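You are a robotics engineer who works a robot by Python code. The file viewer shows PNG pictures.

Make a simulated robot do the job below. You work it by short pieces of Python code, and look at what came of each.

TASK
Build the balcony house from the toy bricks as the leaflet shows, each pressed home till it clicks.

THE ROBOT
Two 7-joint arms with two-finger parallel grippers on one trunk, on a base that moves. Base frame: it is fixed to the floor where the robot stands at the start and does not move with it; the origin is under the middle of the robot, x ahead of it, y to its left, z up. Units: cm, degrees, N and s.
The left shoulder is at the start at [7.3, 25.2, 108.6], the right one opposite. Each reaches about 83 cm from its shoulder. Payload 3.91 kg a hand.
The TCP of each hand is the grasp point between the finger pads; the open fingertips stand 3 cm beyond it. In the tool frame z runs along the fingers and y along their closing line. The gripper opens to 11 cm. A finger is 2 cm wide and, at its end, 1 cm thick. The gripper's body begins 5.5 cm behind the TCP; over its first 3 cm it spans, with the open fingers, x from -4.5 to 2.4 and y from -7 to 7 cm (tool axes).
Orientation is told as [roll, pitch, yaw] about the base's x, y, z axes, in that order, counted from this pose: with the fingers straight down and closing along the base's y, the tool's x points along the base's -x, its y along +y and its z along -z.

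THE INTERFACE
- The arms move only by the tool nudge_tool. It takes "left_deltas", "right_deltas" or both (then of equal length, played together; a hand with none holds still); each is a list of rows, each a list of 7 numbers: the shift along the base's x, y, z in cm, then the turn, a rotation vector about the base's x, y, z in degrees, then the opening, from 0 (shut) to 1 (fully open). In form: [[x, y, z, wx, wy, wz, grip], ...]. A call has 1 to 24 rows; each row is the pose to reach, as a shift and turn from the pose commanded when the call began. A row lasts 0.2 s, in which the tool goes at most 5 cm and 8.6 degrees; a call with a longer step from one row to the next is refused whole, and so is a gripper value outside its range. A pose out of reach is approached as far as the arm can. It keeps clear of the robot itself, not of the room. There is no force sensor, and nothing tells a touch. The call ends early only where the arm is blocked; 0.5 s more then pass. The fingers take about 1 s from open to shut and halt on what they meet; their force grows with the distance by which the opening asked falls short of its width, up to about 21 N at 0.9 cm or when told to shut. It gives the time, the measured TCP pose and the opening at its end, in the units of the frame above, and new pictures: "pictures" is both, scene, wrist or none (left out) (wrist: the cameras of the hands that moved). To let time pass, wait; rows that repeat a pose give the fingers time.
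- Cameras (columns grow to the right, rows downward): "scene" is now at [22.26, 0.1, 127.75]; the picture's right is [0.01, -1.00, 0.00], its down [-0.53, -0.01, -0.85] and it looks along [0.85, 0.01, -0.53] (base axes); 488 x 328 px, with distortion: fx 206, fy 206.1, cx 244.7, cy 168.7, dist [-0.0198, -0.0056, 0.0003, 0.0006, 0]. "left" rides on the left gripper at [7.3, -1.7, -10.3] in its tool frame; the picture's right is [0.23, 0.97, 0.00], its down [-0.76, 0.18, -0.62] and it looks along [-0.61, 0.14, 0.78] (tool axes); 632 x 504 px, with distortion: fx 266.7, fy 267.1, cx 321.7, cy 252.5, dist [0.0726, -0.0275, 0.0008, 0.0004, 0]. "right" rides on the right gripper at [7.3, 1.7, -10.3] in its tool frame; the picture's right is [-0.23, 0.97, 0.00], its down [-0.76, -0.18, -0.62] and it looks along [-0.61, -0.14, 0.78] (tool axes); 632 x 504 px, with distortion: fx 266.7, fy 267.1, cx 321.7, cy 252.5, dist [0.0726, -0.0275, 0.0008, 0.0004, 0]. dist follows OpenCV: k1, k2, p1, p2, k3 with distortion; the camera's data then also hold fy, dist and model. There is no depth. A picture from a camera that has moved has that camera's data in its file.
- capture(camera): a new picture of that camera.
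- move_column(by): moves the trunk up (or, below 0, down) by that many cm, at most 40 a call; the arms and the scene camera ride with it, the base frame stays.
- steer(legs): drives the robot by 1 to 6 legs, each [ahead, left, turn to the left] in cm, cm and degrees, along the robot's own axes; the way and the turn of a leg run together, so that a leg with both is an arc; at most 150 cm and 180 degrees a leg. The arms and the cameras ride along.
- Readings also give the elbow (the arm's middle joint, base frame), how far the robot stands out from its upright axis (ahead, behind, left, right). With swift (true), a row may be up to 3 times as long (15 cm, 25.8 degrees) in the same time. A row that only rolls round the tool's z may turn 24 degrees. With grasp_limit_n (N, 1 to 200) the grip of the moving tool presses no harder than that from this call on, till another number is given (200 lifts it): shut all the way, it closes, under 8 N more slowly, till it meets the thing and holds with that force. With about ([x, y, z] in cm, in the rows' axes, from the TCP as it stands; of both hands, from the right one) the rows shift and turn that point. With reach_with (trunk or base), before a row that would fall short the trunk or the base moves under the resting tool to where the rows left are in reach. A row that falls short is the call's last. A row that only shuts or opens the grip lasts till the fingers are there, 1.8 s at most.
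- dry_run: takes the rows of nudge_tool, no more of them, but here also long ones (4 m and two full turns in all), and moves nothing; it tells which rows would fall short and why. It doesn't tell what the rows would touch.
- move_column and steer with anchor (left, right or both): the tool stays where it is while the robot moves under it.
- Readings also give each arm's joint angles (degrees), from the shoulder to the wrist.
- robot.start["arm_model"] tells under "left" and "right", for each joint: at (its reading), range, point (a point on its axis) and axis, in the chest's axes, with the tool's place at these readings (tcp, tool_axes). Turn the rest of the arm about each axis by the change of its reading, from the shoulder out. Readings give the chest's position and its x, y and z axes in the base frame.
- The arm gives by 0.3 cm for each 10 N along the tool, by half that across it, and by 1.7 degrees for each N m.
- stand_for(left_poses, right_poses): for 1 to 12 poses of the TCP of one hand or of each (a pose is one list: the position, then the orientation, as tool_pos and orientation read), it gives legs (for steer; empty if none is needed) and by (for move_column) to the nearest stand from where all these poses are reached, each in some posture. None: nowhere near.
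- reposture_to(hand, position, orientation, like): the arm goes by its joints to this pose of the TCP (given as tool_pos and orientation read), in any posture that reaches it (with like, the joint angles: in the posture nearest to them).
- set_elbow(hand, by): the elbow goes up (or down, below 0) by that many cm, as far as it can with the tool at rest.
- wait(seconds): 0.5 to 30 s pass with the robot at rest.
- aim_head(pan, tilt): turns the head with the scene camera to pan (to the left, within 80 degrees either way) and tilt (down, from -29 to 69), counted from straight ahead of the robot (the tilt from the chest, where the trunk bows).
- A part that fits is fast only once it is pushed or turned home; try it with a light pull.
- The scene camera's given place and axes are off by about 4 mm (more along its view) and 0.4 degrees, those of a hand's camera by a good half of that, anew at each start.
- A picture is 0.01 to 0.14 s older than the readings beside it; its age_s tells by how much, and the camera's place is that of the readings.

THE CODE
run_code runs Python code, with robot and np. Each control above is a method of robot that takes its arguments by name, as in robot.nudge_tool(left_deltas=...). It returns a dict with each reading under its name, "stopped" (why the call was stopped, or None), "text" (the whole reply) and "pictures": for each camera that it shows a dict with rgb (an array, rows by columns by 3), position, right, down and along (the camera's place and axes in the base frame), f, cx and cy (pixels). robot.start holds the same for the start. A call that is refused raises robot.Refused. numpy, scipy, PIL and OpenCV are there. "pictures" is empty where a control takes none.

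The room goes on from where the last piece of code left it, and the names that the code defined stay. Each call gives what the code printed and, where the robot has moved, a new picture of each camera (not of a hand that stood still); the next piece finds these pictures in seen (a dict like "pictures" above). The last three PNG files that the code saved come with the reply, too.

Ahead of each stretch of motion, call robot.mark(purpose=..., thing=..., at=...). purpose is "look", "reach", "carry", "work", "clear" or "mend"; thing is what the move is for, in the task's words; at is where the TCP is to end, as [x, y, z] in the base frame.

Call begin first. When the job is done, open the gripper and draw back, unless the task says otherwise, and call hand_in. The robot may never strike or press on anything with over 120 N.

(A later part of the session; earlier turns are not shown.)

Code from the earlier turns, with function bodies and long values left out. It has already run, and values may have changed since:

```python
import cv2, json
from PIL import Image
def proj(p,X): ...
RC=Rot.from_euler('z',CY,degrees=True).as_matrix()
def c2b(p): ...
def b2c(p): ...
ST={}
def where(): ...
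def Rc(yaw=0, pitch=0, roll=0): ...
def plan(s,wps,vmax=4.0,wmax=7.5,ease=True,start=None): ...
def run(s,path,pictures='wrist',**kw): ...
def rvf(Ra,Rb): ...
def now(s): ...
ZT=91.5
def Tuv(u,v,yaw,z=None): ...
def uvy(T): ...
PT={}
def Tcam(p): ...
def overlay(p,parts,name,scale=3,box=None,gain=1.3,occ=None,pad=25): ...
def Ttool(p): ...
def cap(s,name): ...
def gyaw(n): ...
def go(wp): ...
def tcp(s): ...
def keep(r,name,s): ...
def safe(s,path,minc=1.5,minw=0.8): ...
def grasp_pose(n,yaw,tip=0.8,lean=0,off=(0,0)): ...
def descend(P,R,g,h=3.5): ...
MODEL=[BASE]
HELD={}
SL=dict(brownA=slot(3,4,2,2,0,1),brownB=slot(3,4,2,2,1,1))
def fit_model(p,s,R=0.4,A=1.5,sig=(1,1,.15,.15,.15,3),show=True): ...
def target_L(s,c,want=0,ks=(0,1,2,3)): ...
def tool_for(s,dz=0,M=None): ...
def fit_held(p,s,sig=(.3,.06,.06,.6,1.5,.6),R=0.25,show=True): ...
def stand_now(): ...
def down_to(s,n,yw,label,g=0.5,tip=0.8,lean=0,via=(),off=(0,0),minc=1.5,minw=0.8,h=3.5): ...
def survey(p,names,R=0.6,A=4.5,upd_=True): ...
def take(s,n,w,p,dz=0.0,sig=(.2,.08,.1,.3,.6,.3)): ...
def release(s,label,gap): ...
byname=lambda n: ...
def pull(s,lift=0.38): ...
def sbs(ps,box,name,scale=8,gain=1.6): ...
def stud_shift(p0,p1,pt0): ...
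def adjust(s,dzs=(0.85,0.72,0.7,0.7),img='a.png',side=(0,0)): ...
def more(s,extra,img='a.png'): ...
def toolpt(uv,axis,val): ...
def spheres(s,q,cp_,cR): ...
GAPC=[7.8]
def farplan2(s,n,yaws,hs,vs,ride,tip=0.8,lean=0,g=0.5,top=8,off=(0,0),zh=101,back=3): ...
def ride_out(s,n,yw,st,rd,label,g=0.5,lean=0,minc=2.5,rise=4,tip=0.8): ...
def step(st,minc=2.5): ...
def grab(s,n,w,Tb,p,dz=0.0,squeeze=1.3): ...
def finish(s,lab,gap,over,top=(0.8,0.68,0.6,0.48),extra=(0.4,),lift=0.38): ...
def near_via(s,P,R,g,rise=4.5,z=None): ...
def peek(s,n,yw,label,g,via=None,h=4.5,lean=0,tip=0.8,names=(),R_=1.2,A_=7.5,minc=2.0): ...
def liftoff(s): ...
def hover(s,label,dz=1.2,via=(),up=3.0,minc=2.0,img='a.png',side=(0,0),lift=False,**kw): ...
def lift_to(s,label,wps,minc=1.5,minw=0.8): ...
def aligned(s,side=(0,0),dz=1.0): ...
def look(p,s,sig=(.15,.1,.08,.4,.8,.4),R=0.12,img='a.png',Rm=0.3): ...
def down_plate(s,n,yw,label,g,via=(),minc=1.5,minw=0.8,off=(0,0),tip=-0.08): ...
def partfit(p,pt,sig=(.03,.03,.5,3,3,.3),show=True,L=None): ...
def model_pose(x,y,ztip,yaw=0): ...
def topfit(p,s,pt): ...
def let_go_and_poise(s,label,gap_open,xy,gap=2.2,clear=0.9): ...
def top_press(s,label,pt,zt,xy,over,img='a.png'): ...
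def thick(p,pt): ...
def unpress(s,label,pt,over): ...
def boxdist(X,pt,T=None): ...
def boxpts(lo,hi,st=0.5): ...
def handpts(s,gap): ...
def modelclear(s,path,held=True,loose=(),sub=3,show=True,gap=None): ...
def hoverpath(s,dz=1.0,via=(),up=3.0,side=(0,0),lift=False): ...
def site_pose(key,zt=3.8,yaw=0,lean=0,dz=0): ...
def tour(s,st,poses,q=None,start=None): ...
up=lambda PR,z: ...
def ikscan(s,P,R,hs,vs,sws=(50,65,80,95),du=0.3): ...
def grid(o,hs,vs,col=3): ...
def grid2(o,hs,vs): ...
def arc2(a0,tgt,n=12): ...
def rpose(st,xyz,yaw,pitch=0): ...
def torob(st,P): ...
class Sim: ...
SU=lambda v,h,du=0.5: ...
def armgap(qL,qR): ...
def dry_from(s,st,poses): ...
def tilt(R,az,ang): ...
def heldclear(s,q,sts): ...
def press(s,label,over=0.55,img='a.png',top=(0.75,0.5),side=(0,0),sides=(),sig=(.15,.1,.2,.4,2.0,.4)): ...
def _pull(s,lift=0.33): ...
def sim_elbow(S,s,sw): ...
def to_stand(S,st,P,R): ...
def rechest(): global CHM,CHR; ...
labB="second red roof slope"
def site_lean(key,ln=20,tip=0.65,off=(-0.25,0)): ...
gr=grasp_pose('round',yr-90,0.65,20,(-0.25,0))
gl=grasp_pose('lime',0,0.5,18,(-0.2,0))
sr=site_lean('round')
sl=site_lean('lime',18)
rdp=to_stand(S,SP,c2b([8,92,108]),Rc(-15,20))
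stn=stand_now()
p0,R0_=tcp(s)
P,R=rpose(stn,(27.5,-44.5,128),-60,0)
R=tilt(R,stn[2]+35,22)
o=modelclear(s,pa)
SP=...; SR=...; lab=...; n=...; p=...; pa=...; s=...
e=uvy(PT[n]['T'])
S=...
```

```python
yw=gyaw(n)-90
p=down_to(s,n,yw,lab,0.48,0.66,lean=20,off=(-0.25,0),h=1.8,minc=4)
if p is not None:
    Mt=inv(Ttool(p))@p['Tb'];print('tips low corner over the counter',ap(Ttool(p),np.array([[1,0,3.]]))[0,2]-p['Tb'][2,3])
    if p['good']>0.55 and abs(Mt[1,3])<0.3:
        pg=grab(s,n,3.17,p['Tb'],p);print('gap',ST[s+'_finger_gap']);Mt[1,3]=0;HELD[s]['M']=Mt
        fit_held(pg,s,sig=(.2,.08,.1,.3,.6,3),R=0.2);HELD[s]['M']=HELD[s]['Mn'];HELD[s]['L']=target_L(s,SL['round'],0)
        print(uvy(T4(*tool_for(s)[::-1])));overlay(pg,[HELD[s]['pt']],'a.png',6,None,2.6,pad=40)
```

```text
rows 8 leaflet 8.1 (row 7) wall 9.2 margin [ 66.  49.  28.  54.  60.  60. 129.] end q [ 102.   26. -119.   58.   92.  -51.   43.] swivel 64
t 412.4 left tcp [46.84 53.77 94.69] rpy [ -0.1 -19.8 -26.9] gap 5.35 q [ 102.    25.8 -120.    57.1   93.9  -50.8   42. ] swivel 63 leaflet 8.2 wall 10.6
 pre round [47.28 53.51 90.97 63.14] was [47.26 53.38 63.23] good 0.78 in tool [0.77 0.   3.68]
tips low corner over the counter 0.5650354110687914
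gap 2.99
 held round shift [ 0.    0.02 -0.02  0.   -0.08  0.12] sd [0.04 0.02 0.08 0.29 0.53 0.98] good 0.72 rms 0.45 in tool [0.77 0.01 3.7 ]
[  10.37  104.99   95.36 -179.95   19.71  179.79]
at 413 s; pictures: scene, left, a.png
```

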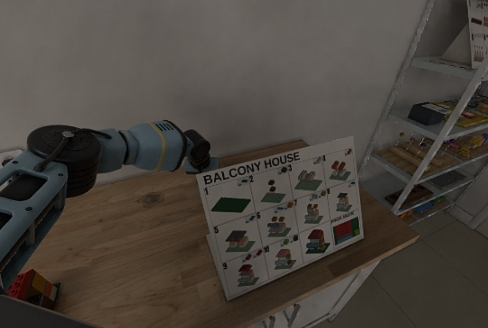

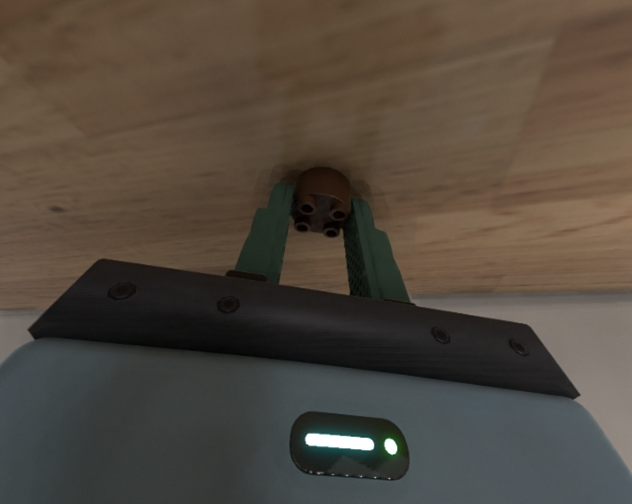

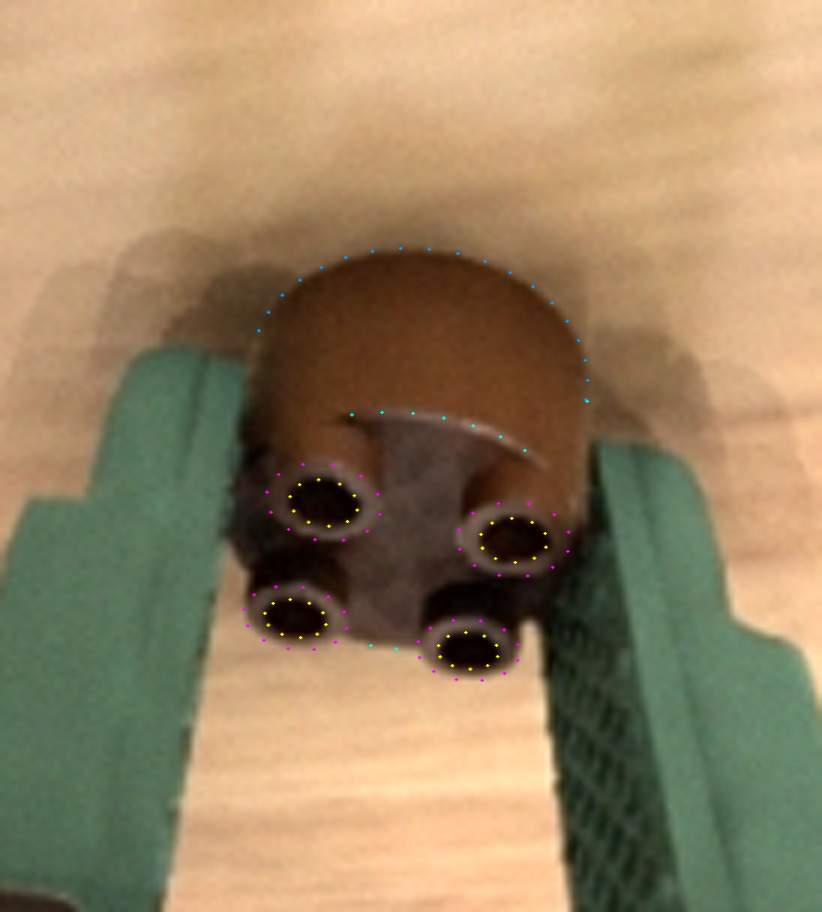

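```python
p0,R0_=tcp(s)
pre=liftoff(s);path=pre+plan(s,[(p0+[0,0,4.5],None,None),(c2b([32,74,112]),Rc(-30,20),None)],start=pre[-1][:2])
if safe(s,path,4):
    robot.mark(purpose="carry",thing=lab,at=list(map(float,tool_for(s)[0])))
    r=run(s,path);now(s);p=keep(r,'c_round',s);i=fit_held(p,s,sig=(.1,.1,.3,.4,2.5,3),R=0.2)
    if i['good']>0.5: HELD[s]['M']=HELD[s]['Mn']
    rechest();wp=[(-31,72.5,-23),SP];S=Sim();c=S.walk(wp)
    if c[0]>5 and abs(ST[s+'_finger_gap']-3)<0.2:
        r=go(wp);print(r['stopped']);now(s)
        p=cap(s,'ride_round');i=fit_held(p,s,sig=(.1,.1,.3,.4,2.5,3),R=0.2);j=fit_model(p,s,R=0.6);survey(p,['lime'],1.5,9);print(uvy(PT['lime']['T']))
        overlay(p,MODEL+[HELD[s]['pt'],PT['lime']],'a.png',3,(150,0,520,300),1.7)
```

```text
rows 12 leaflet 8.2 (row 0) wall 10.8 margin [ 30.  49.  22.  21.  69.  41. 118.] end q [ 140.   72. -125.  123.   85.  -74.   54.] swivel 82
t 416.2 left tcp [ 31.77  73.99 112.05] rpy [  0.1 -20.  -29.7] gap 2.99 q [ 138.3   72.3 -122.9  123.2   84.4  -74.8   54.5] swivel 83 leaflet 12.1 wall 25.5
 held round shift [ 0.02  0.01 -0.02  0.02 -0.45  0.08] sd [0.05 0.02 0.1  0.38 1.05 1.01] good 0.74 rms 0.36 in tool [0.74 0.02 3.73]
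           walk left clear 12.1 wall 25.5 vmin 68 | right clear 35.5 wall 77.1 vmin 9 | legs 5.9
t 418.6 stand [-36.95  77.23] -11.5
None
t 418.6 left tcp [ 11.63 103.95 112.05] rpy [  0.1 -20.1  -7.4] gap 2.99 q [ 138.3   72.3 -122.9  123.1   84.5  -74.8   54.4] swivel 83 leaflet 25.2 wall 47.5
 held round shift [ 0.01  0.01 -0.04  0.02  0.28 -0.15] sd [0.05 0.02 0.11 0.38 1.07 1.07] good 0.70 rms 0.36 in tool [0.74 0.03 3.76]
 model [  17.31  101.86   91.05    0.01   -0.07 -179.98] n 1562 good 0.87 rms 0.37
[  4.5  101.7   90.98   0.     0.     0.  ]
at 419 s; pictures: scene, right, left, a.png
```

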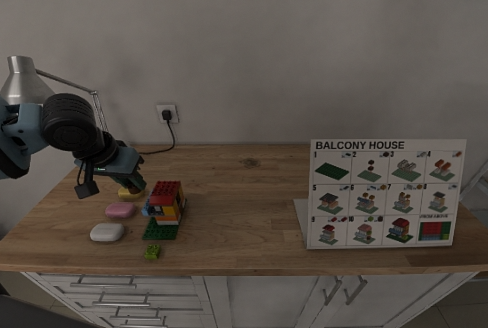

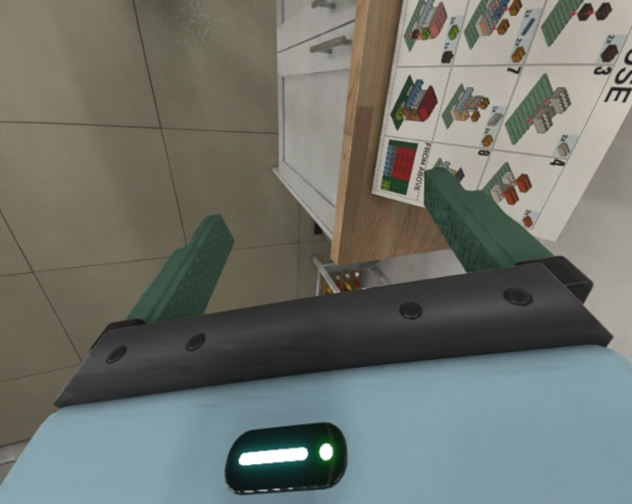

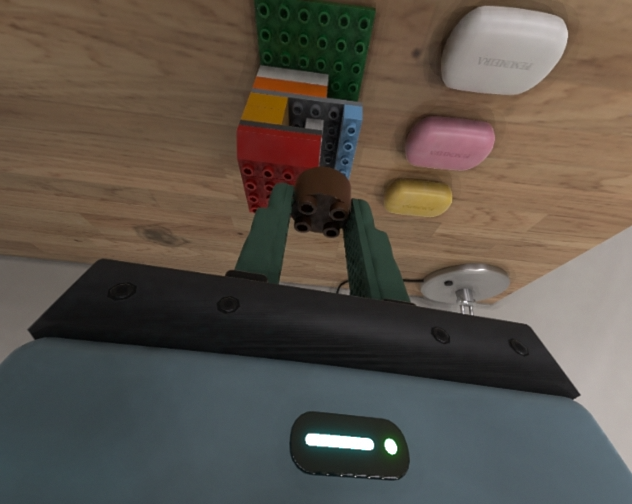

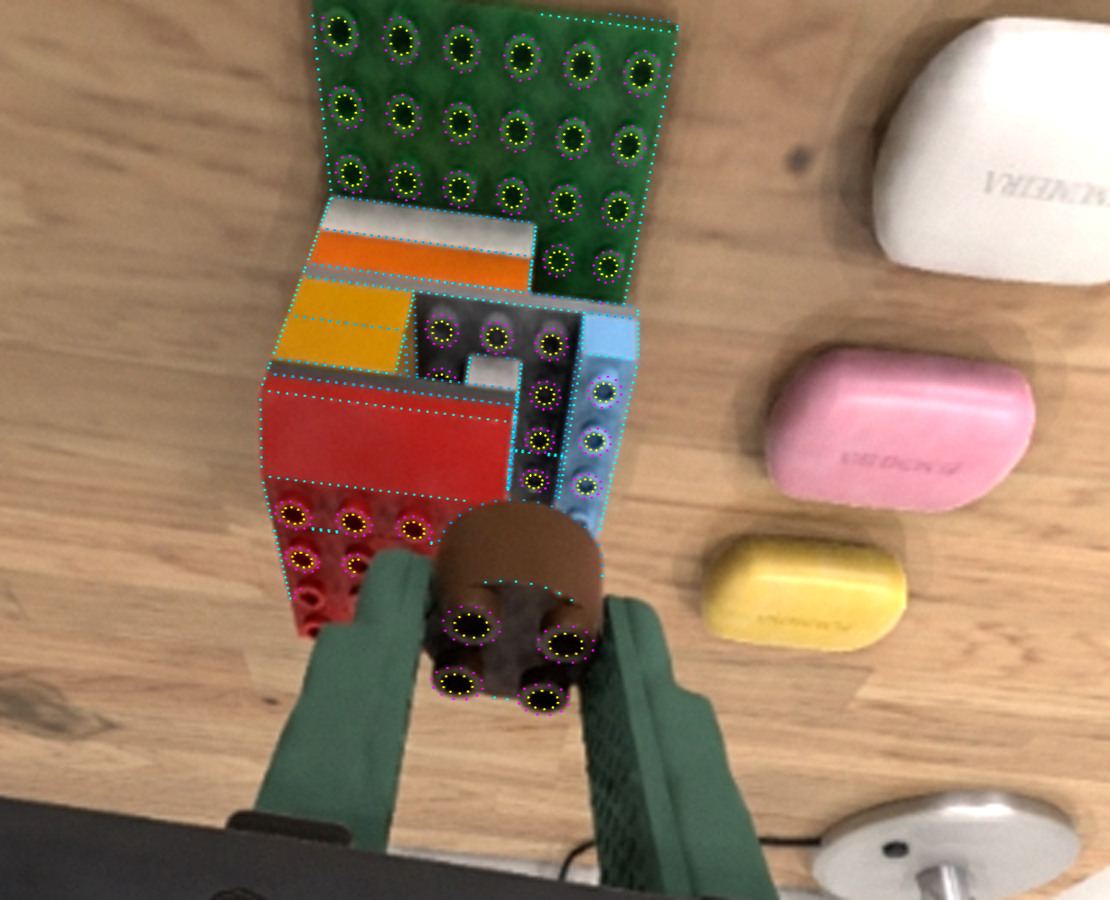

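```python
P,R=tool_for(s,0.9);via=[(P+RC@[-1.5,0,9],R,None)]
o=modelclear(s,hoverpath(s,0.9,via,3.0),loose=('lime',))
if o[:,2].min()>0.35 and o[:,0].min()>0.6 and o[:,1].min()>1.0:
    p=hover(s,lab,0.9,via,3.0,sig=(.1,.1,.2,.4,1.5,2));print(p is not None and aligned(s,dz=0.9))
    if p is not None: survey(p,['lime'],1.5,9)
```

```text
model clearance fingers [5.3 3.6 3.2 2.4 1.8 1.8 1.5 1.2 1.1 1.1] 
  body 1.3 held [4.  3.  3.  2.2 1.6 1.6 0.9 0.6 0.5 0.5]
rows 10 leaflet 25.0 (row 7) wall 48.8 margin [32. 71. 14. 15. 82. 40. 99.] end q [ 120.   70. -132.  123.   62.  -59.   73.] swivel 71
t 421.5 left tcp [ 10.31 104.99  96.37] rpy [ -0.  -19.4  -0.5] gap 2.99 q [ 110.4   72.3 -121.4  122.7   60.8  -62.2   70.5] swivel 75 leaflet 25.3 wall 49.3
 held round shift [-0.   -0.   -0.01 -0.01  0.09 -0.21] sd [0.05 0.02 0.09 0.38 0.91 0.91] good 0.78 rms 0.37 in tool [0.75 0.02 3.74]
 model [ 17.28 101.87  90.94   0.    -0.01 179.78] n 541 good 0.84 rms 0.37
 err [ 0.13 -0.    0.95 -0.13  0.01 -0.26]
True
  seen lime [ 0.42  0.1  -0.36] good 0.71
at 421 s; pictures: scene, left, a.png
```

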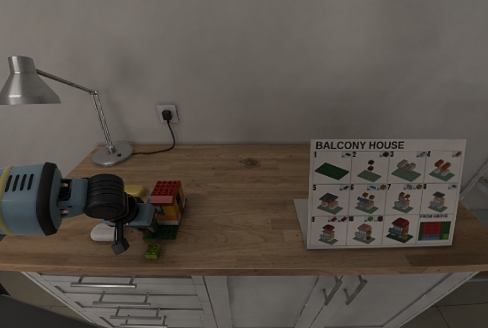

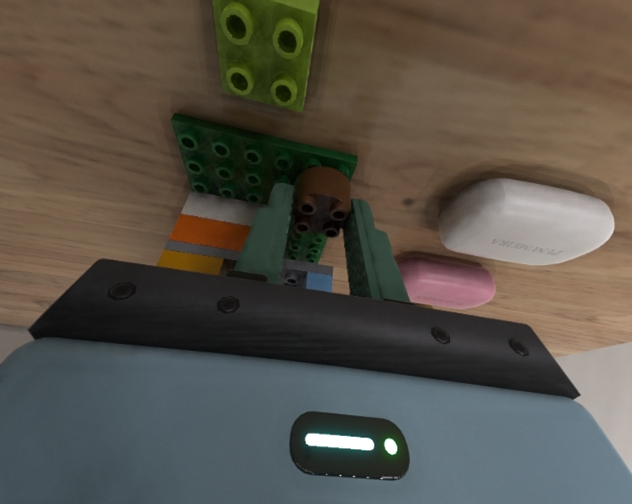

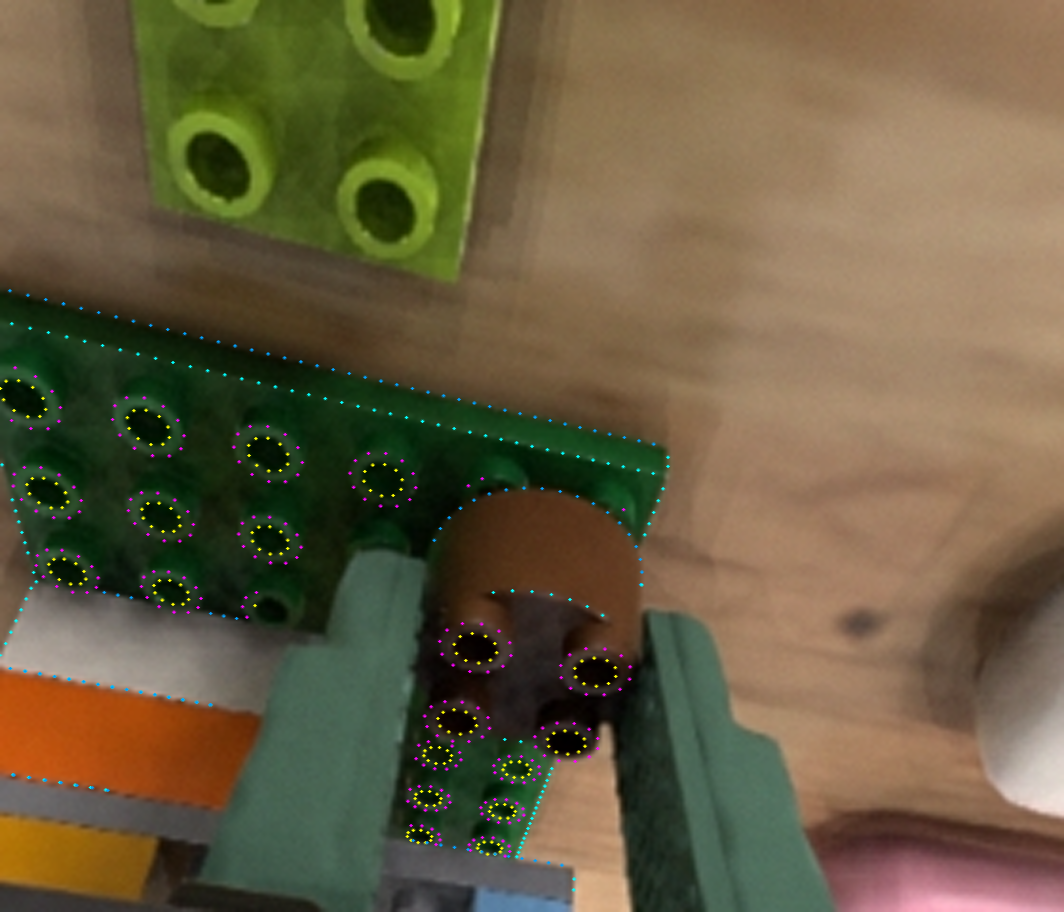

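```python
e=adjust(s,dzs=(0.8,0.68,0.65,0.65),side=(-0.02,0),img=None)
if np.abs(e[:2]).max()<0.12:
    ok=press(s,lab,over=0.62,top=(0.56,0.48,0.4),sig=(.15,.1,.2,.4,2.0,1.5));h=HELD[s];print(ok,h['slip'],h['seat'])
```

```text
t 422.3 left tcp [ 10.53 104.98  96.04] rpy [  0.09 -19.26  -0.07] gap 2.99 q [ 109.9   71.8 -121.3  122.2   60.6  -62.    71.2] swivel 75 leaflet 25.2 wall 49.2
 held round shift [ 0.   -0.    0.   -0.   -0.   -0.01] sd [0.04 0.02 0.07 0.38 0.66 0.37] good 0.76 rms 0.41 in tool [0.75 0.02 3.74]
 model [ 17.43 101.84  90.93   0.01  -0.01 179.76] n 548 good 0.84 rms 0.38
 err [-0.01  0.06  0.7  -0.19 -0.07  0.23]
t 424.1 left tcp [ 10.59 104.98  95.31] rpy [ -0.44 -19.59  -0.01] gap 2.99 q [ 108.5   71.6 -121.3  121.2   59.5  -60.3   71.4] swivel 74 leaflet 25.3 wall 49.1
 held round shift [-0.01  0.01  0.   -0.    0.27  0.03] sd [0.06 0.03 0.11 0.39 1.04 0.87] good 0.69 rms 0.46 in tool [0.76 0.03 3.73]
 model [ 17.47 101.75  90.92   0.01  -0.01 179.87] n 518 good 0.81 rms 0.38
 err [-0.04 -0.02 -0.02  0.32 -0.01  0.05]
 seat z 0.012 good 0.66
True 0.006065296082539362 0.01194887207289825
at 424 s; pictures: scene, left, a.png
```

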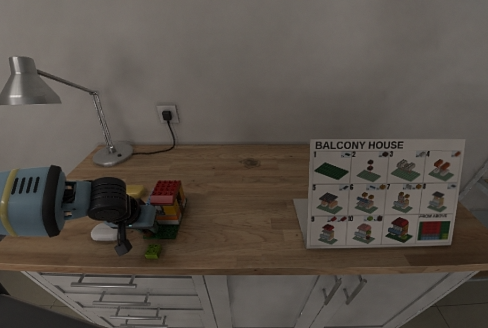

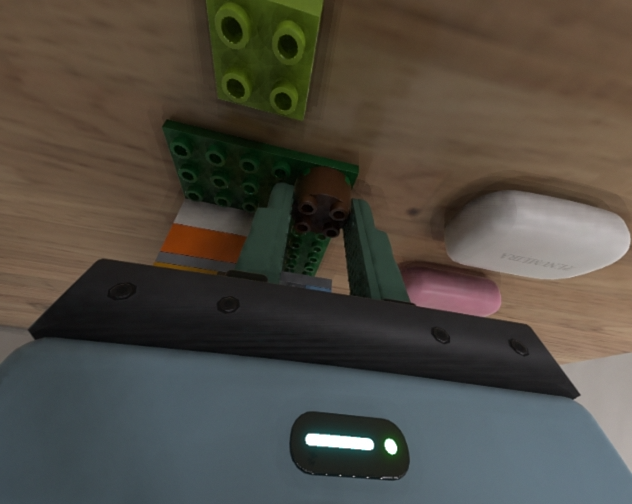

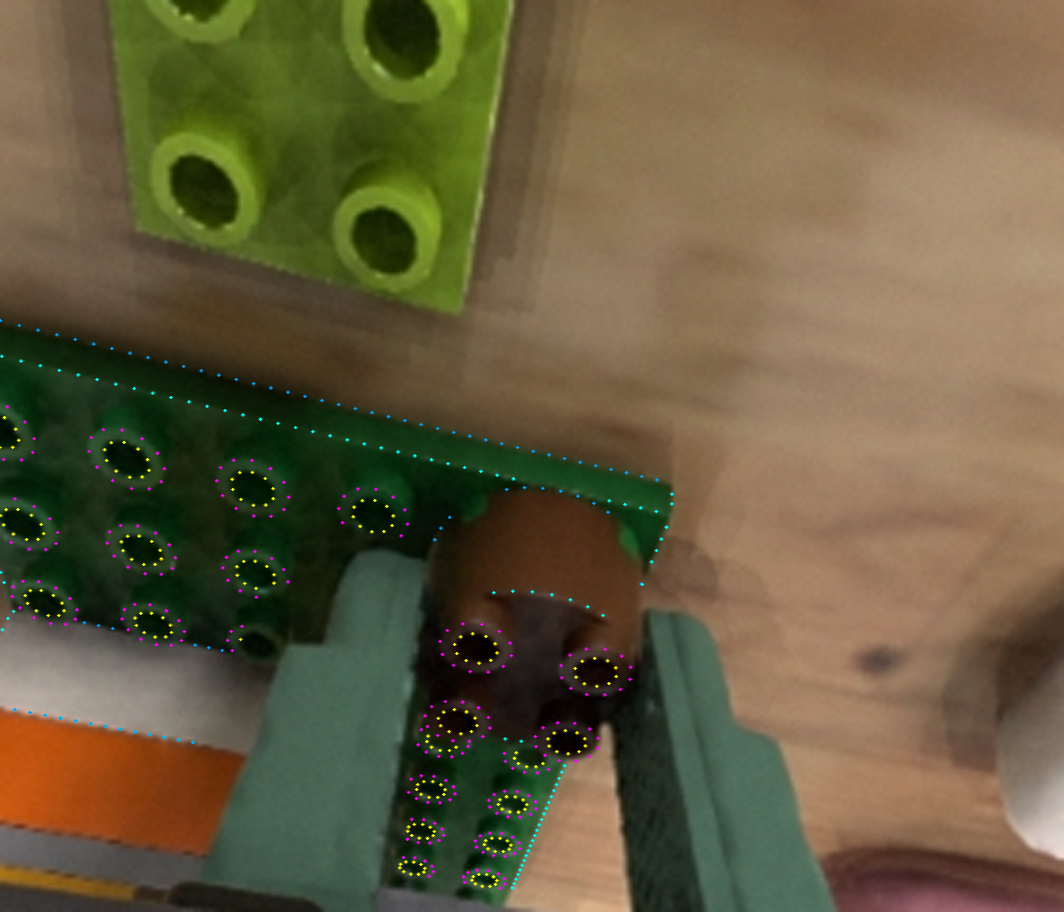

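```python
survey(h['p'],['lime'],0.5,4)
okp=pull(s,0.33)
if okp:
    release(s,lab,5.3);now(s)
    n='lime';lab="lime 2x2 brick";yw=gyaw(n);P,R=grasp_pose(n,yw,0.45,18,(-0.2,0));p0,R0_=tcp(s)
    via=[(p0+RC@[-0.8,0,2.6],None,None)]
    o=modelclear(s,plan(s,via+descend(P,R,0.48,3.6)))
    if o[:,0].min()>0.6 and o[:,1].min()>1.0:
        p=down_to(s,n,yw,lab,0.48,0.45,lean=18,off=(-0.2,0),via=via,h=3.6)
        if p is not None: overlay(p,[dict(PT[n],T=p['Tb'])],'a.png',5,None,1.8,pad=60)
else: print('pull not ok')
```

```text
seen lime [ 0.1  -0.03  0.06] good 0.71
 pull: hand rose 0.28, model shift in camera [ 0.    0.   -0.05 -0.06 -0.39 -0.05] good 0.83; seat z 0.003 good 0.71
 background says the hand rose 0.29
t 425.9 left tcp [ 10.55 105.19  95.3 ] rpy [ -0.4 -19.4   0.2] gap 5.31 q [ 108.4   71.9 -121.   121.7   59.6  -60.7   71.4] swivel 75 leaflet 25.3 wall 49.2
 model clearance fingers [0.7 0.9 1.7 2.7 3. ] 
  body 1.3 held 
rows 5 leaflet 25.4 (row 0) wall 49.5 margin [ 58.  73.  25.  10. 102.  46.  88.] end q [ 106.   71. -122.  133.   53.  -66.   84.] swivel 75
t 427.4 left tcp [  4.39 101.58  94.7 ] rpy [  0.1 -18.   -0.6] gap 5.31 q [ 107.4   70.4 -122.9  133.3   53.2  -66.2   84.1] swivel 75 leaflet 27.9 wall 55.1
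 pre lime [  5.01 101.69  90.97  -0.34] was [  5.02 101.77  -0.3 ] good 0.84 in tool [0.52 0.2  3.73]
at 427 s; pictures: scene, left, a.png
```

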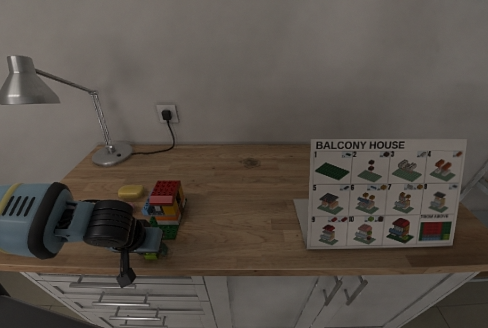

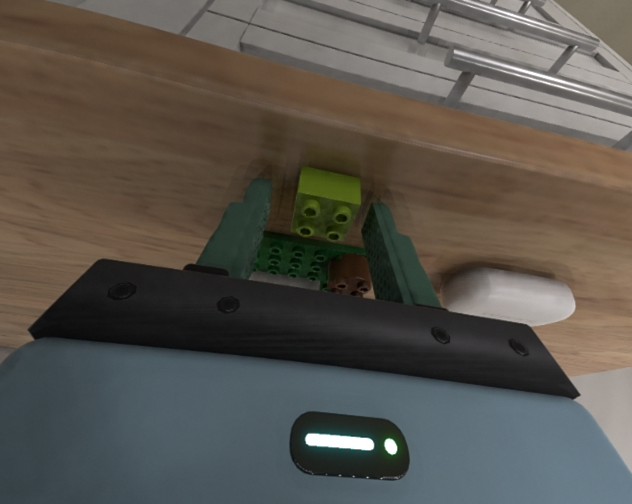

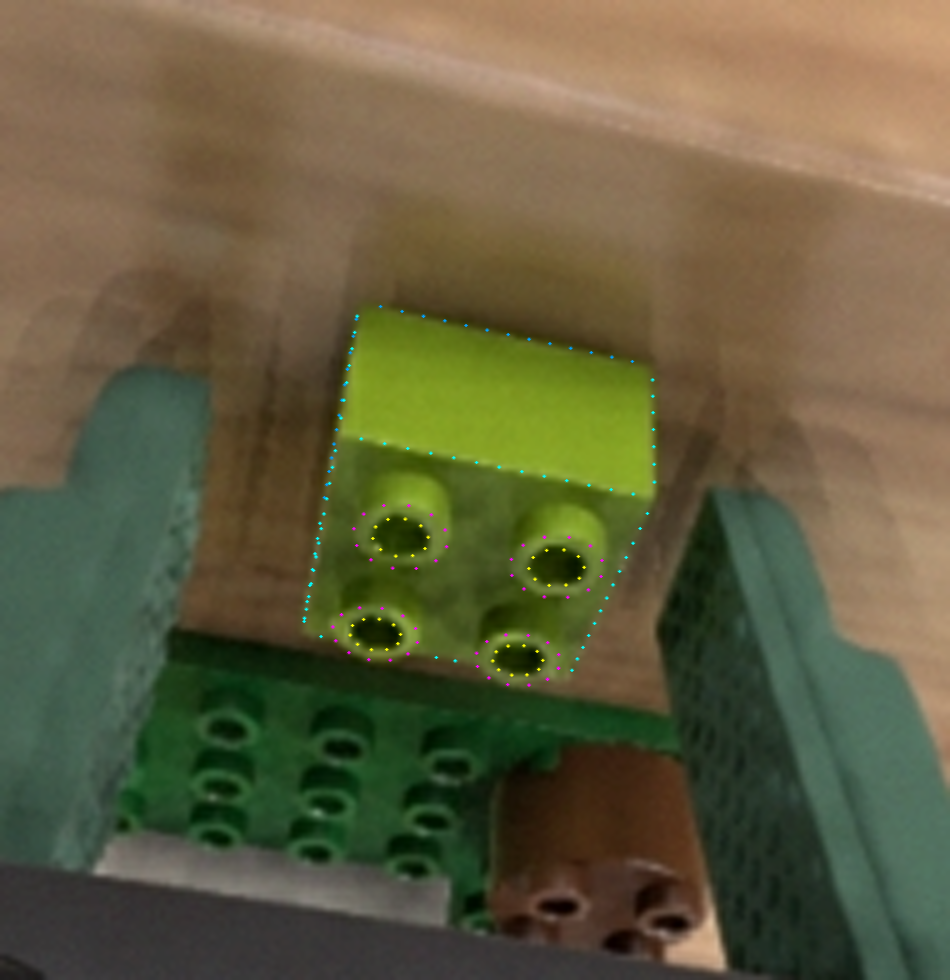

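```python
pg=take(s,n,3.17,p);HELD[s]['L']=target_L(s,SL['lime'],0)
p0,R0_=tcp(s);P,R=tool_for(s,0.8);via=[(p0+RC@[0.4,0.3,3.6],None,None)]
o=modelclear(s,hoverpath(s,0.8,via,1.8,lift=True))
if o[:,2].min()>0.25 and o[:,0].min()>0.6 and o[:,1].min()>1.0:
    p=hover(s,lab,0.8,via,1.8,lift=True,sig=(.1,.1,.3,.4,1.5,.4));print(p is not None and aligned(s,dz=0.8))
```

```text
gap 3.05
 held lime shift [ 0.03  0.   -0.01 -0.01  0.01  0.02] sd [0.04 0.02 0.07 0.29 0.51 0.27] good 0.89 rms 0.38 in tool [0.49 0.   3.74]
 model clearance fingers [3.1 3.1 3.  2.8 2.7 2.  1.5 1.3 1.  0.9 0.9] 
  body 2.2 held [2.7 2.7 2.5 1.6 1.8 1.6 1.  0.8 0.5 0.4 0.4]
rows 11 leaflet 25.0 (row 5) wall 49.3 margin [55. 73. 24.  9. 97. 45. 88.] end q [ 113.   73. -120.  123.   65.  -65.   69.] swivel 77
t 430.6 left tcp [ 10.43 105.14  97.92] rpy [ -0.2 -18.    0. ] gap 3.05 q [ 114.3   73.2 -121.2  123.3   65.1  -64.6   68.5] swivel 77 leaflet 24.9 wall 49.1
 held lime shift [ 0.    0.01 -0.04 -0.02  0.22  0.05] sd [0.04 0.02 0.08 0.38 0.8  0.34] good 0.86 rms 0.32 in tool [0.49 0.01 3.78]
 model [ 17.46 101.75  91.01   0.01  -0.01 179.82] n 604 good 0.83 rms 0.40
 err [ 0.02 -0.15  0.71  0.16 -0.21  0.18]
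True
at 431 s; pictures: scene, left, a.png
```

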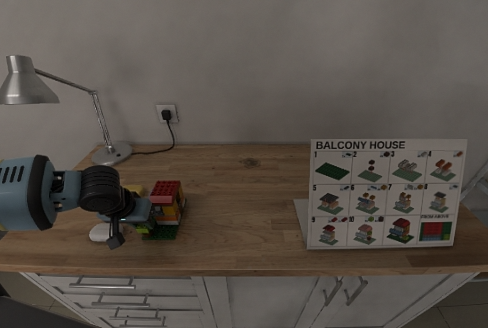

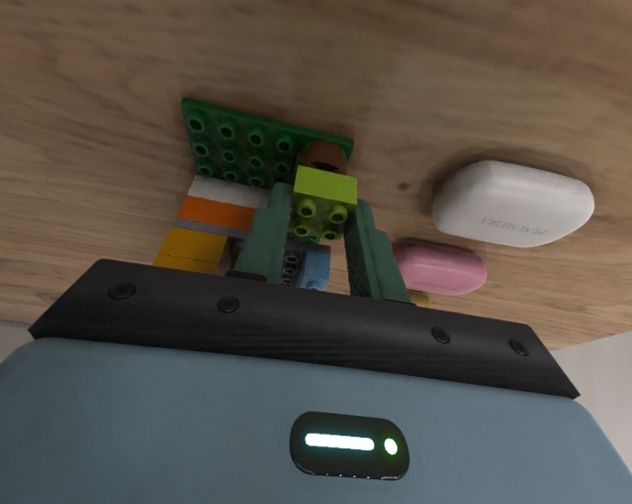

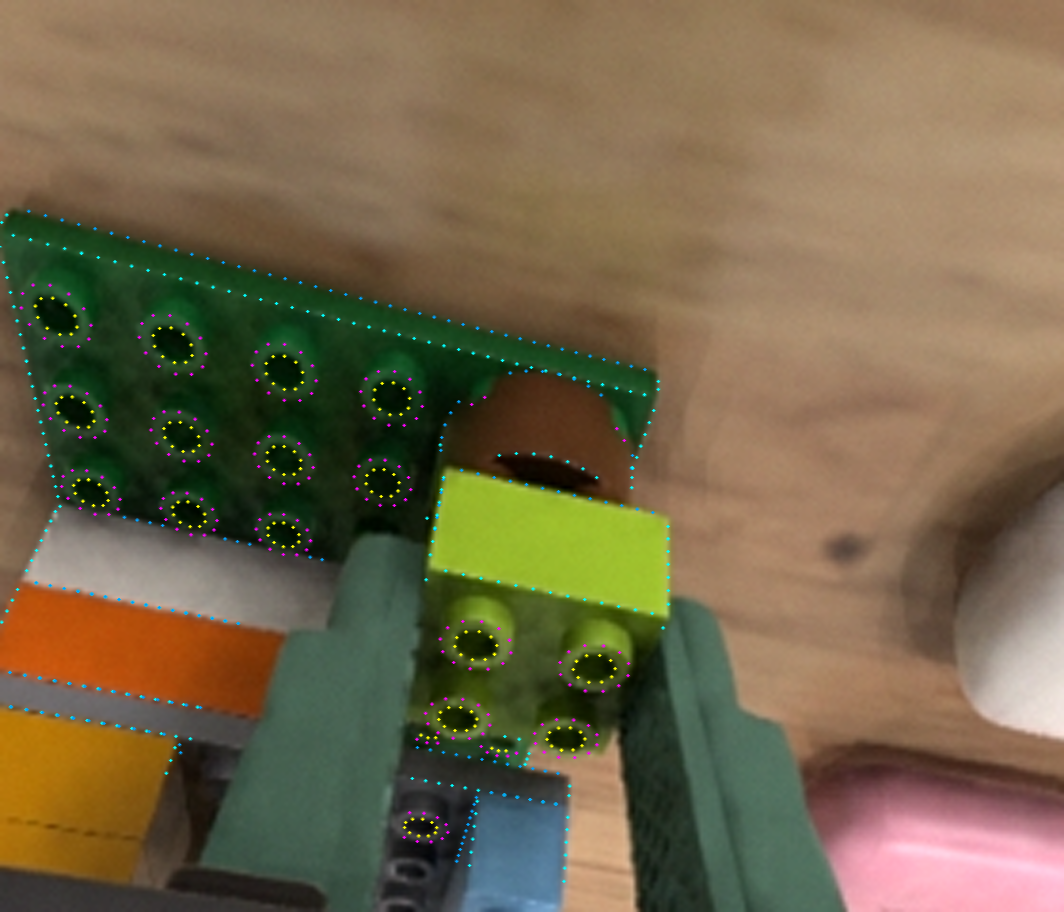

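```python
e=adjust(s,dzs=(0.68,0.65,0.65),img=None)
if np.abs(e[:2]).max()<0.12:
    ok=finish(s,lab,5.5,0.65,top=(0.56,0.48,0.4),extra=(),lift=0.33)
```

```text
t 431.3 left tcp [ 10.29 105.01  97.81] rpy [ -0.13 -18.06  -0.02] gap 3.05 q [ 114.1   72.9 -121.2  123.3   64.9  -64.6   68.9] swivel 77 leaflet 25.0 wall 49.2
 held lime shift [-0.   -0.    0.   -0.01  0.02  0.04] sd [0.03 0.02 0.06 0.38 0.61 0.34] good 0.86 rms 0.34 in tool [0.49 0.01 3.78]
 model [ 17.39 101.8   90.93  -0.    -0.01 179.78] n 602 good 0.84 rms 0.40
 err [ 0.    0.02  0.58  0.2  -0.25  0.24]
t 433.0 left tcp [ 10.37 104.98  97.3 ] rpy [  0.11 -18.58  -0.66] gap 3.05 q [ 112.8   72.6 -121.3  123.    63.3  -63.6   69.2] swivel 76 leaflet 25.2 wall 49.3
 held lime shift [ 0.    0.   -0.   -0.01  0.06  0.03] sd [0.05 0.02 0.08 0.38 0.86 0.34] good 0.89 rms 0.34 in tool [0.49 0.01 3.78]
 model [ 17.49 101.76  91.01   0.    -0.02 179.83] n 580 good 0.82 rms 0.40
 err [-0.02 -0.   -0.01 -0.02  0.21 -0.34]
 seat z -0.003 good 0.88
 slip 0.00
 pull: hand rose 0.31, model shift in camera [ 0.03  0.01 -0.07 -0.23 -0.7  -0.18] good 0.84; seat z -0.052 good 0.80
 background says the hand rose 0.27
t 434.8 left tcp [ 10.45 105.06  97.38] rpy [  0.1 -18.4  -0.6] gap 5.44 q [ 112.7   72.8 -120.9  123.2   63.5  -63.9   69. ] swivel 76 leaflet 25.0 wall 49.1
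at 435 s; pictures: scene, left, a.png
```

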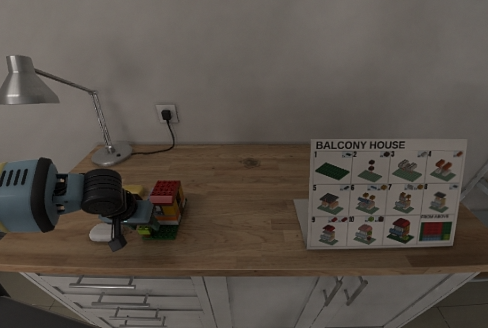

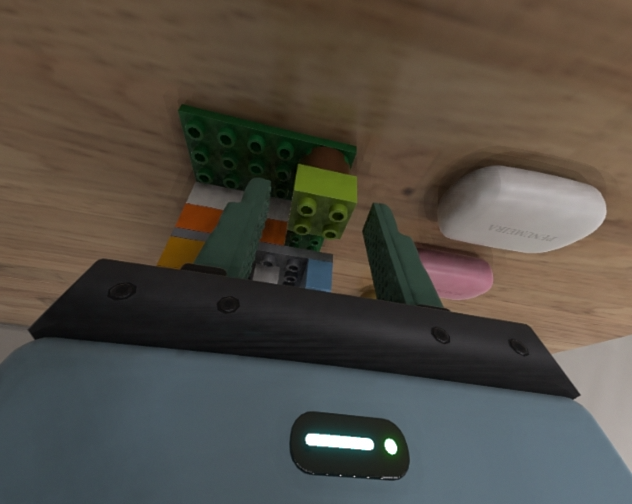

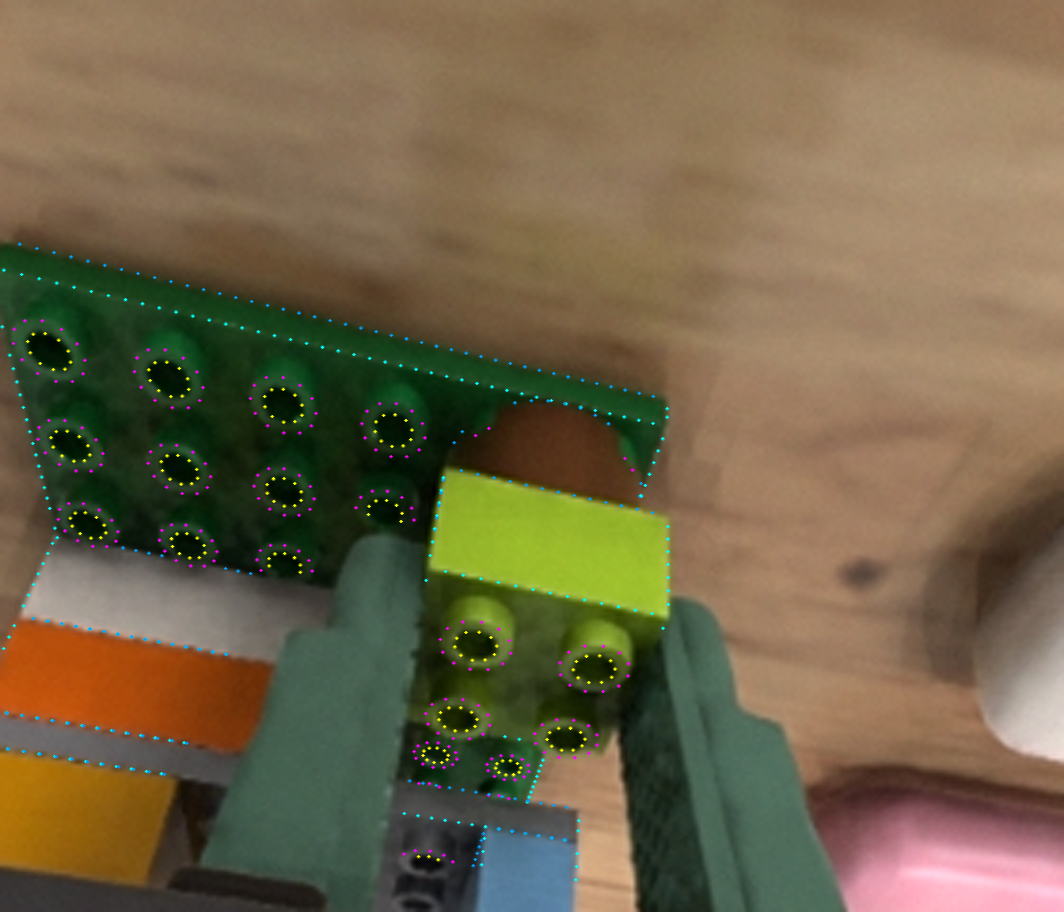

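```python
p0,R0_=tcp(s);Pe=c2b([5,113,111]);Re=Rc(-38,18)
pa=plan(s,[(p0+RC@[-1.0,0,3.4],None,0.55),(p0+RC@[-3.5,3,9],None,0.9),(Pe,Re,1.0)]);pa+=[pa[-1]]
o=modelclear(s,pa);GAPC[0]=11
if o[:,0].min()>0.6 and safe(s,pa,5):
    robot.mark(purpose="clear",thing="balcony house",at=list(map(float,Pe)))
    r=run(s,pa,pictures='both');now(s);p=keep(r,'final',s);j=fit_model(p,s,R=0.6)
    for m in MODEL[1:]:
        try: partfit(p,m,sig=(.01,.01,.5,.05,.05,.05))
        except Exception as ex: print(m['name'],'not seen')
    overlay(p,MODEL,'a.png',None,None,1.6,pad=25)
    ps=r['pictures']['scene'];Image.fromarray(cv2.resize(np.clip(ps['rgb']*1.6,0,255).astype(np.uint8),None,fx=3,fy=3,interpolation=cv2.INTER_CUBIC)).save('s.png')
```

```text
model clearance fingers [ 1.2  2.1  4.2  5.6  7.3  9.  10.5 11.8 12.7 13. ] 
  body 2.2 held 
rows 10 leaflet 22.0 (row 8) wall 49.7 margin [ 39.  49.  27.  12.  71.  32. 104.] end q [ 131.   98. -108.  127.   93.  -83.    4.] swivel 99
t 437.1 left tcp [  4.84 113.03 110.94] rpy [  0.3 -18.1 -38.2] gap 10.88 q [ 125.7   97.7 -103.5  127.    92.5  -82.5    3.7] swivel 98 leaflet 22.1 wall 51.9
 model [ 17.33 101.71  90.99   0.01  -0.03 179.56] n 2194 good 0.73 rms 0.33
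 part whiteB offset [ 0.    0.    0.02 -0.   -0.   -0.  ] sd [0.05 0.05 0.05] n 64 good 1.00
 part orangeB offset [-0.    0.   -0.01 -0.    0.    0.  ] sd [0.05 0.05 0.05] n 77 good 0.99
 part grayA offset [ 0.  0.  0. -0.  0. -0.] sd [0.09 0.05 0.05] n 80 good 0.49
 part grayB offset [-0.   -0.   -0.01  0.   -0.    0.  ] sd [0.03 0.05 0.05] n 226 good 0.77
 part yelA offset [-0.   -0.    0.05  0.   -0.   -0.  ] sd [0.08 0.05 0.05] n 58 good 0.71
 part blue offset [ 0.  0. -0. -0. -0.  0.] sd [0.03 0.05 0.05] n 279 good 0.82
 part yelD offset [-0.   -0.    0.03  0.   -0.   -0.  ] sd [0.07 0.05 0.05] n 48 good 0.62
 part window offset [ 0.    0.    0.05 -0.    0.   -0.  ] sd [0.05 0.05 0.05] n 100 good 0.96
 part dark offset [-0.   -0.    0.02  0.   -0.   -0.  ] sd [0.03 0.05 0.05] n 146 good 0.99
 part red offset [ 0.    0.   -0.03 -0.    0.    0.  ] sd [0.06 0.05 0.05] n 65 good 0.55
 part slopeA offset [ 0.  0.  0. -0.  0. -0.] sd [0.12 0.05 0.05] n 21 good 0.67
 part slopeB offset [-0. -0. -0.  0. -0.  0.] sd [0.03 0.05 0.05] n 178 good 0.74
 part round offset [ 0.    0.    0.01  0.    0.   -0.  ] sd [0.13 0.05 0.05] n 27 good 0.93
 part lime offset [ 0.    0.   -0.01 -0.    0.   -0.  ] sd [0.04 0.05 0.05] n 176 good 0.82
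at 437 s; pictures: scene, left, a.png, s.png
```

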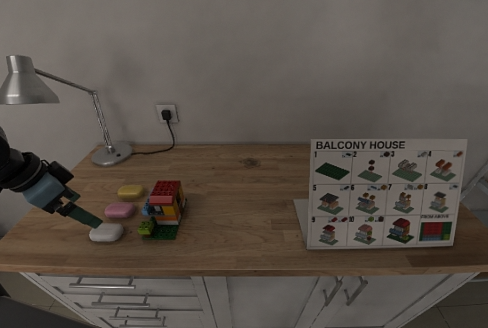

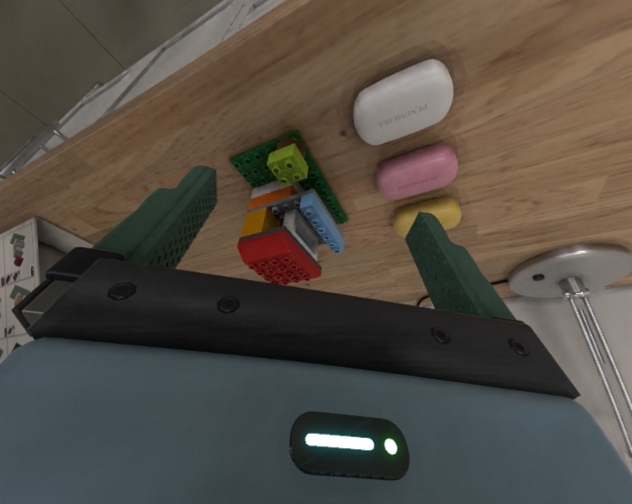

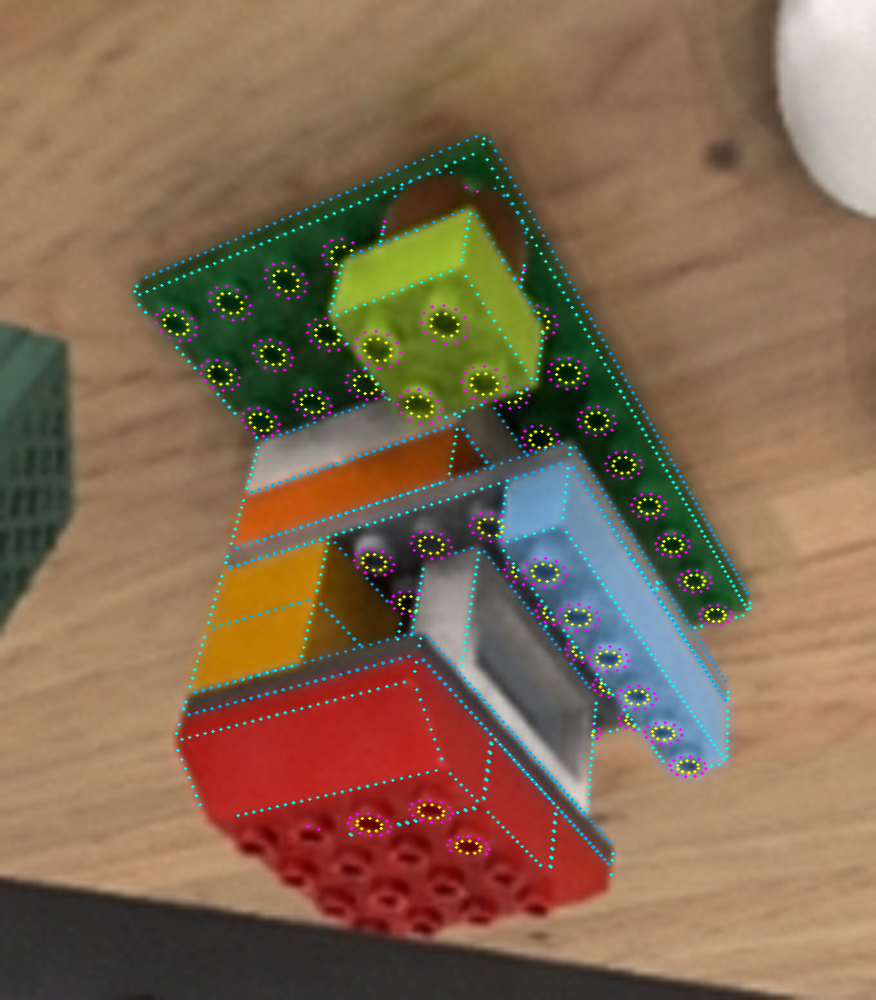

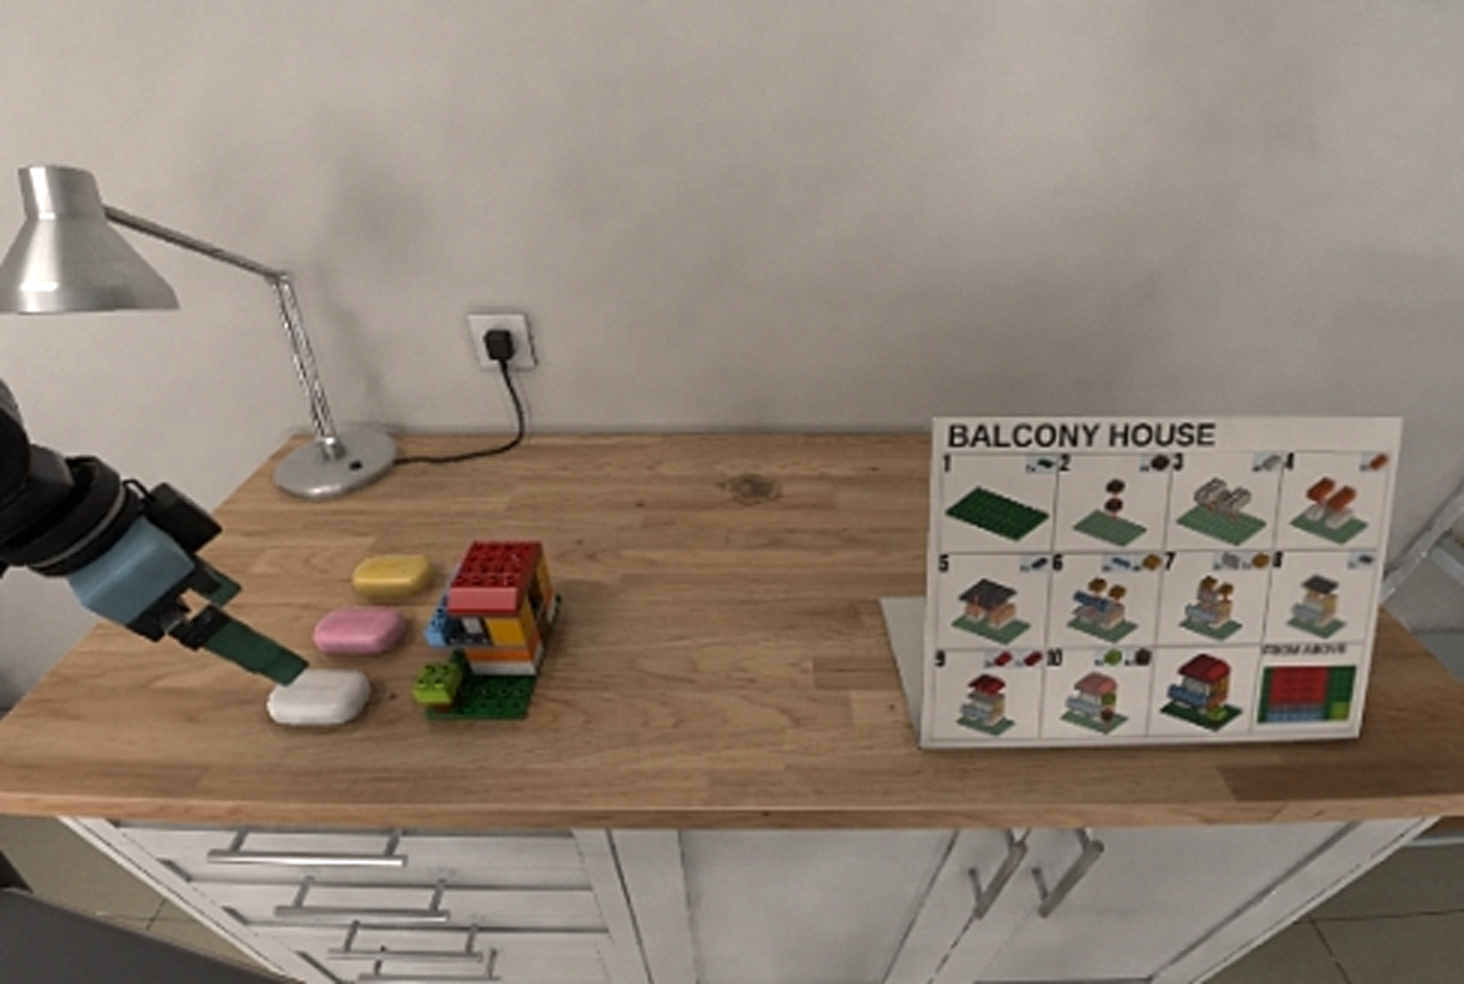

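```python
def leafview(q_,sc=28):
    a0=np.array([6.3,59.6,ZT]);vv,tt=np.meshgrid(np.arange(0,42.2,1/sc),np.arange(30,0,-1/sc));d=np.array([20.4-6.3,0,117.5-ZT]);d/=np.linalg.norm(d)
    X=c2b((a0+vv[...,None]*[0,-1,0]+tt[...,None]*d).reshape(-1,3));uv=pcam(q_,ap(inv(Tcam(q_)),X)).reshape(*vv.shape,2).astype(np.float32)
    return cv2.remap(q_['rgb'],uv[...,0],uv[...,1],cv2.INTER_CUBIC)
A_=leafview(byname('c_yelD'))[-330:,250:];B_=leafview(byname('room_r'))[-330:,250:]
m=cv2.rotate(p['rgb'][110:300,200:380],cv2.ROTATE_180);m=cv2.resize(m,(625,660),interpolation=cv2.INTER_CUBIC)
Image.fromarray(np.clip(np.hstack([np.vstack([A_,B_]),m])*1.45,0,255).astype(np.uint8)).save('cmp.png')
im=cv2.resize(np.clip(ps['rgb']*1.5,0,255).astype(np.uint8),None,fx=3,fy=3,interpolation=cv2.INTER_CUBIC)
for c_ in([6.3,59.6,ZT],[6.3,17.4,ZT],[20.4,59.6,117.5],[20.4,17.4,117.5]):
    x,y=np.ravel(proj(ps,c2b(np.array([c_]))))[:2];cv2.circle(im,(int(x*3+1),int(y*3+1)),5,(255,0,0),2)
Image.fromarray(im).save('s.png');where();print(HELD,len(MODEL))
```

```text
t 437.1 base uv [-36.96  77.24] hd -11.5 out [38.1, 28.0, 65.2, 65.1] trunk [-49.9, 1.5]
  left tcp [  4.84 113.03 110.94] ori [0.3, -18.1, -59.8] gap 10.88 elbow [-24.62 134.42 123.1 ] q [125.7, 97.7, -103.5, 127.0, 92.5, -82.5, 3.7]
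  right tcp [-19.35  28.23 127.68] ori [21.6, 2.0, -93.0] gap 10.95 elbow [-48.48  20.07 124.94] q [125.0, 96.5, -68.8, 120.7, -64.5, 107.2, -86.9]
{} 21
at 437 s; pictures: cmp.png, s.png
```

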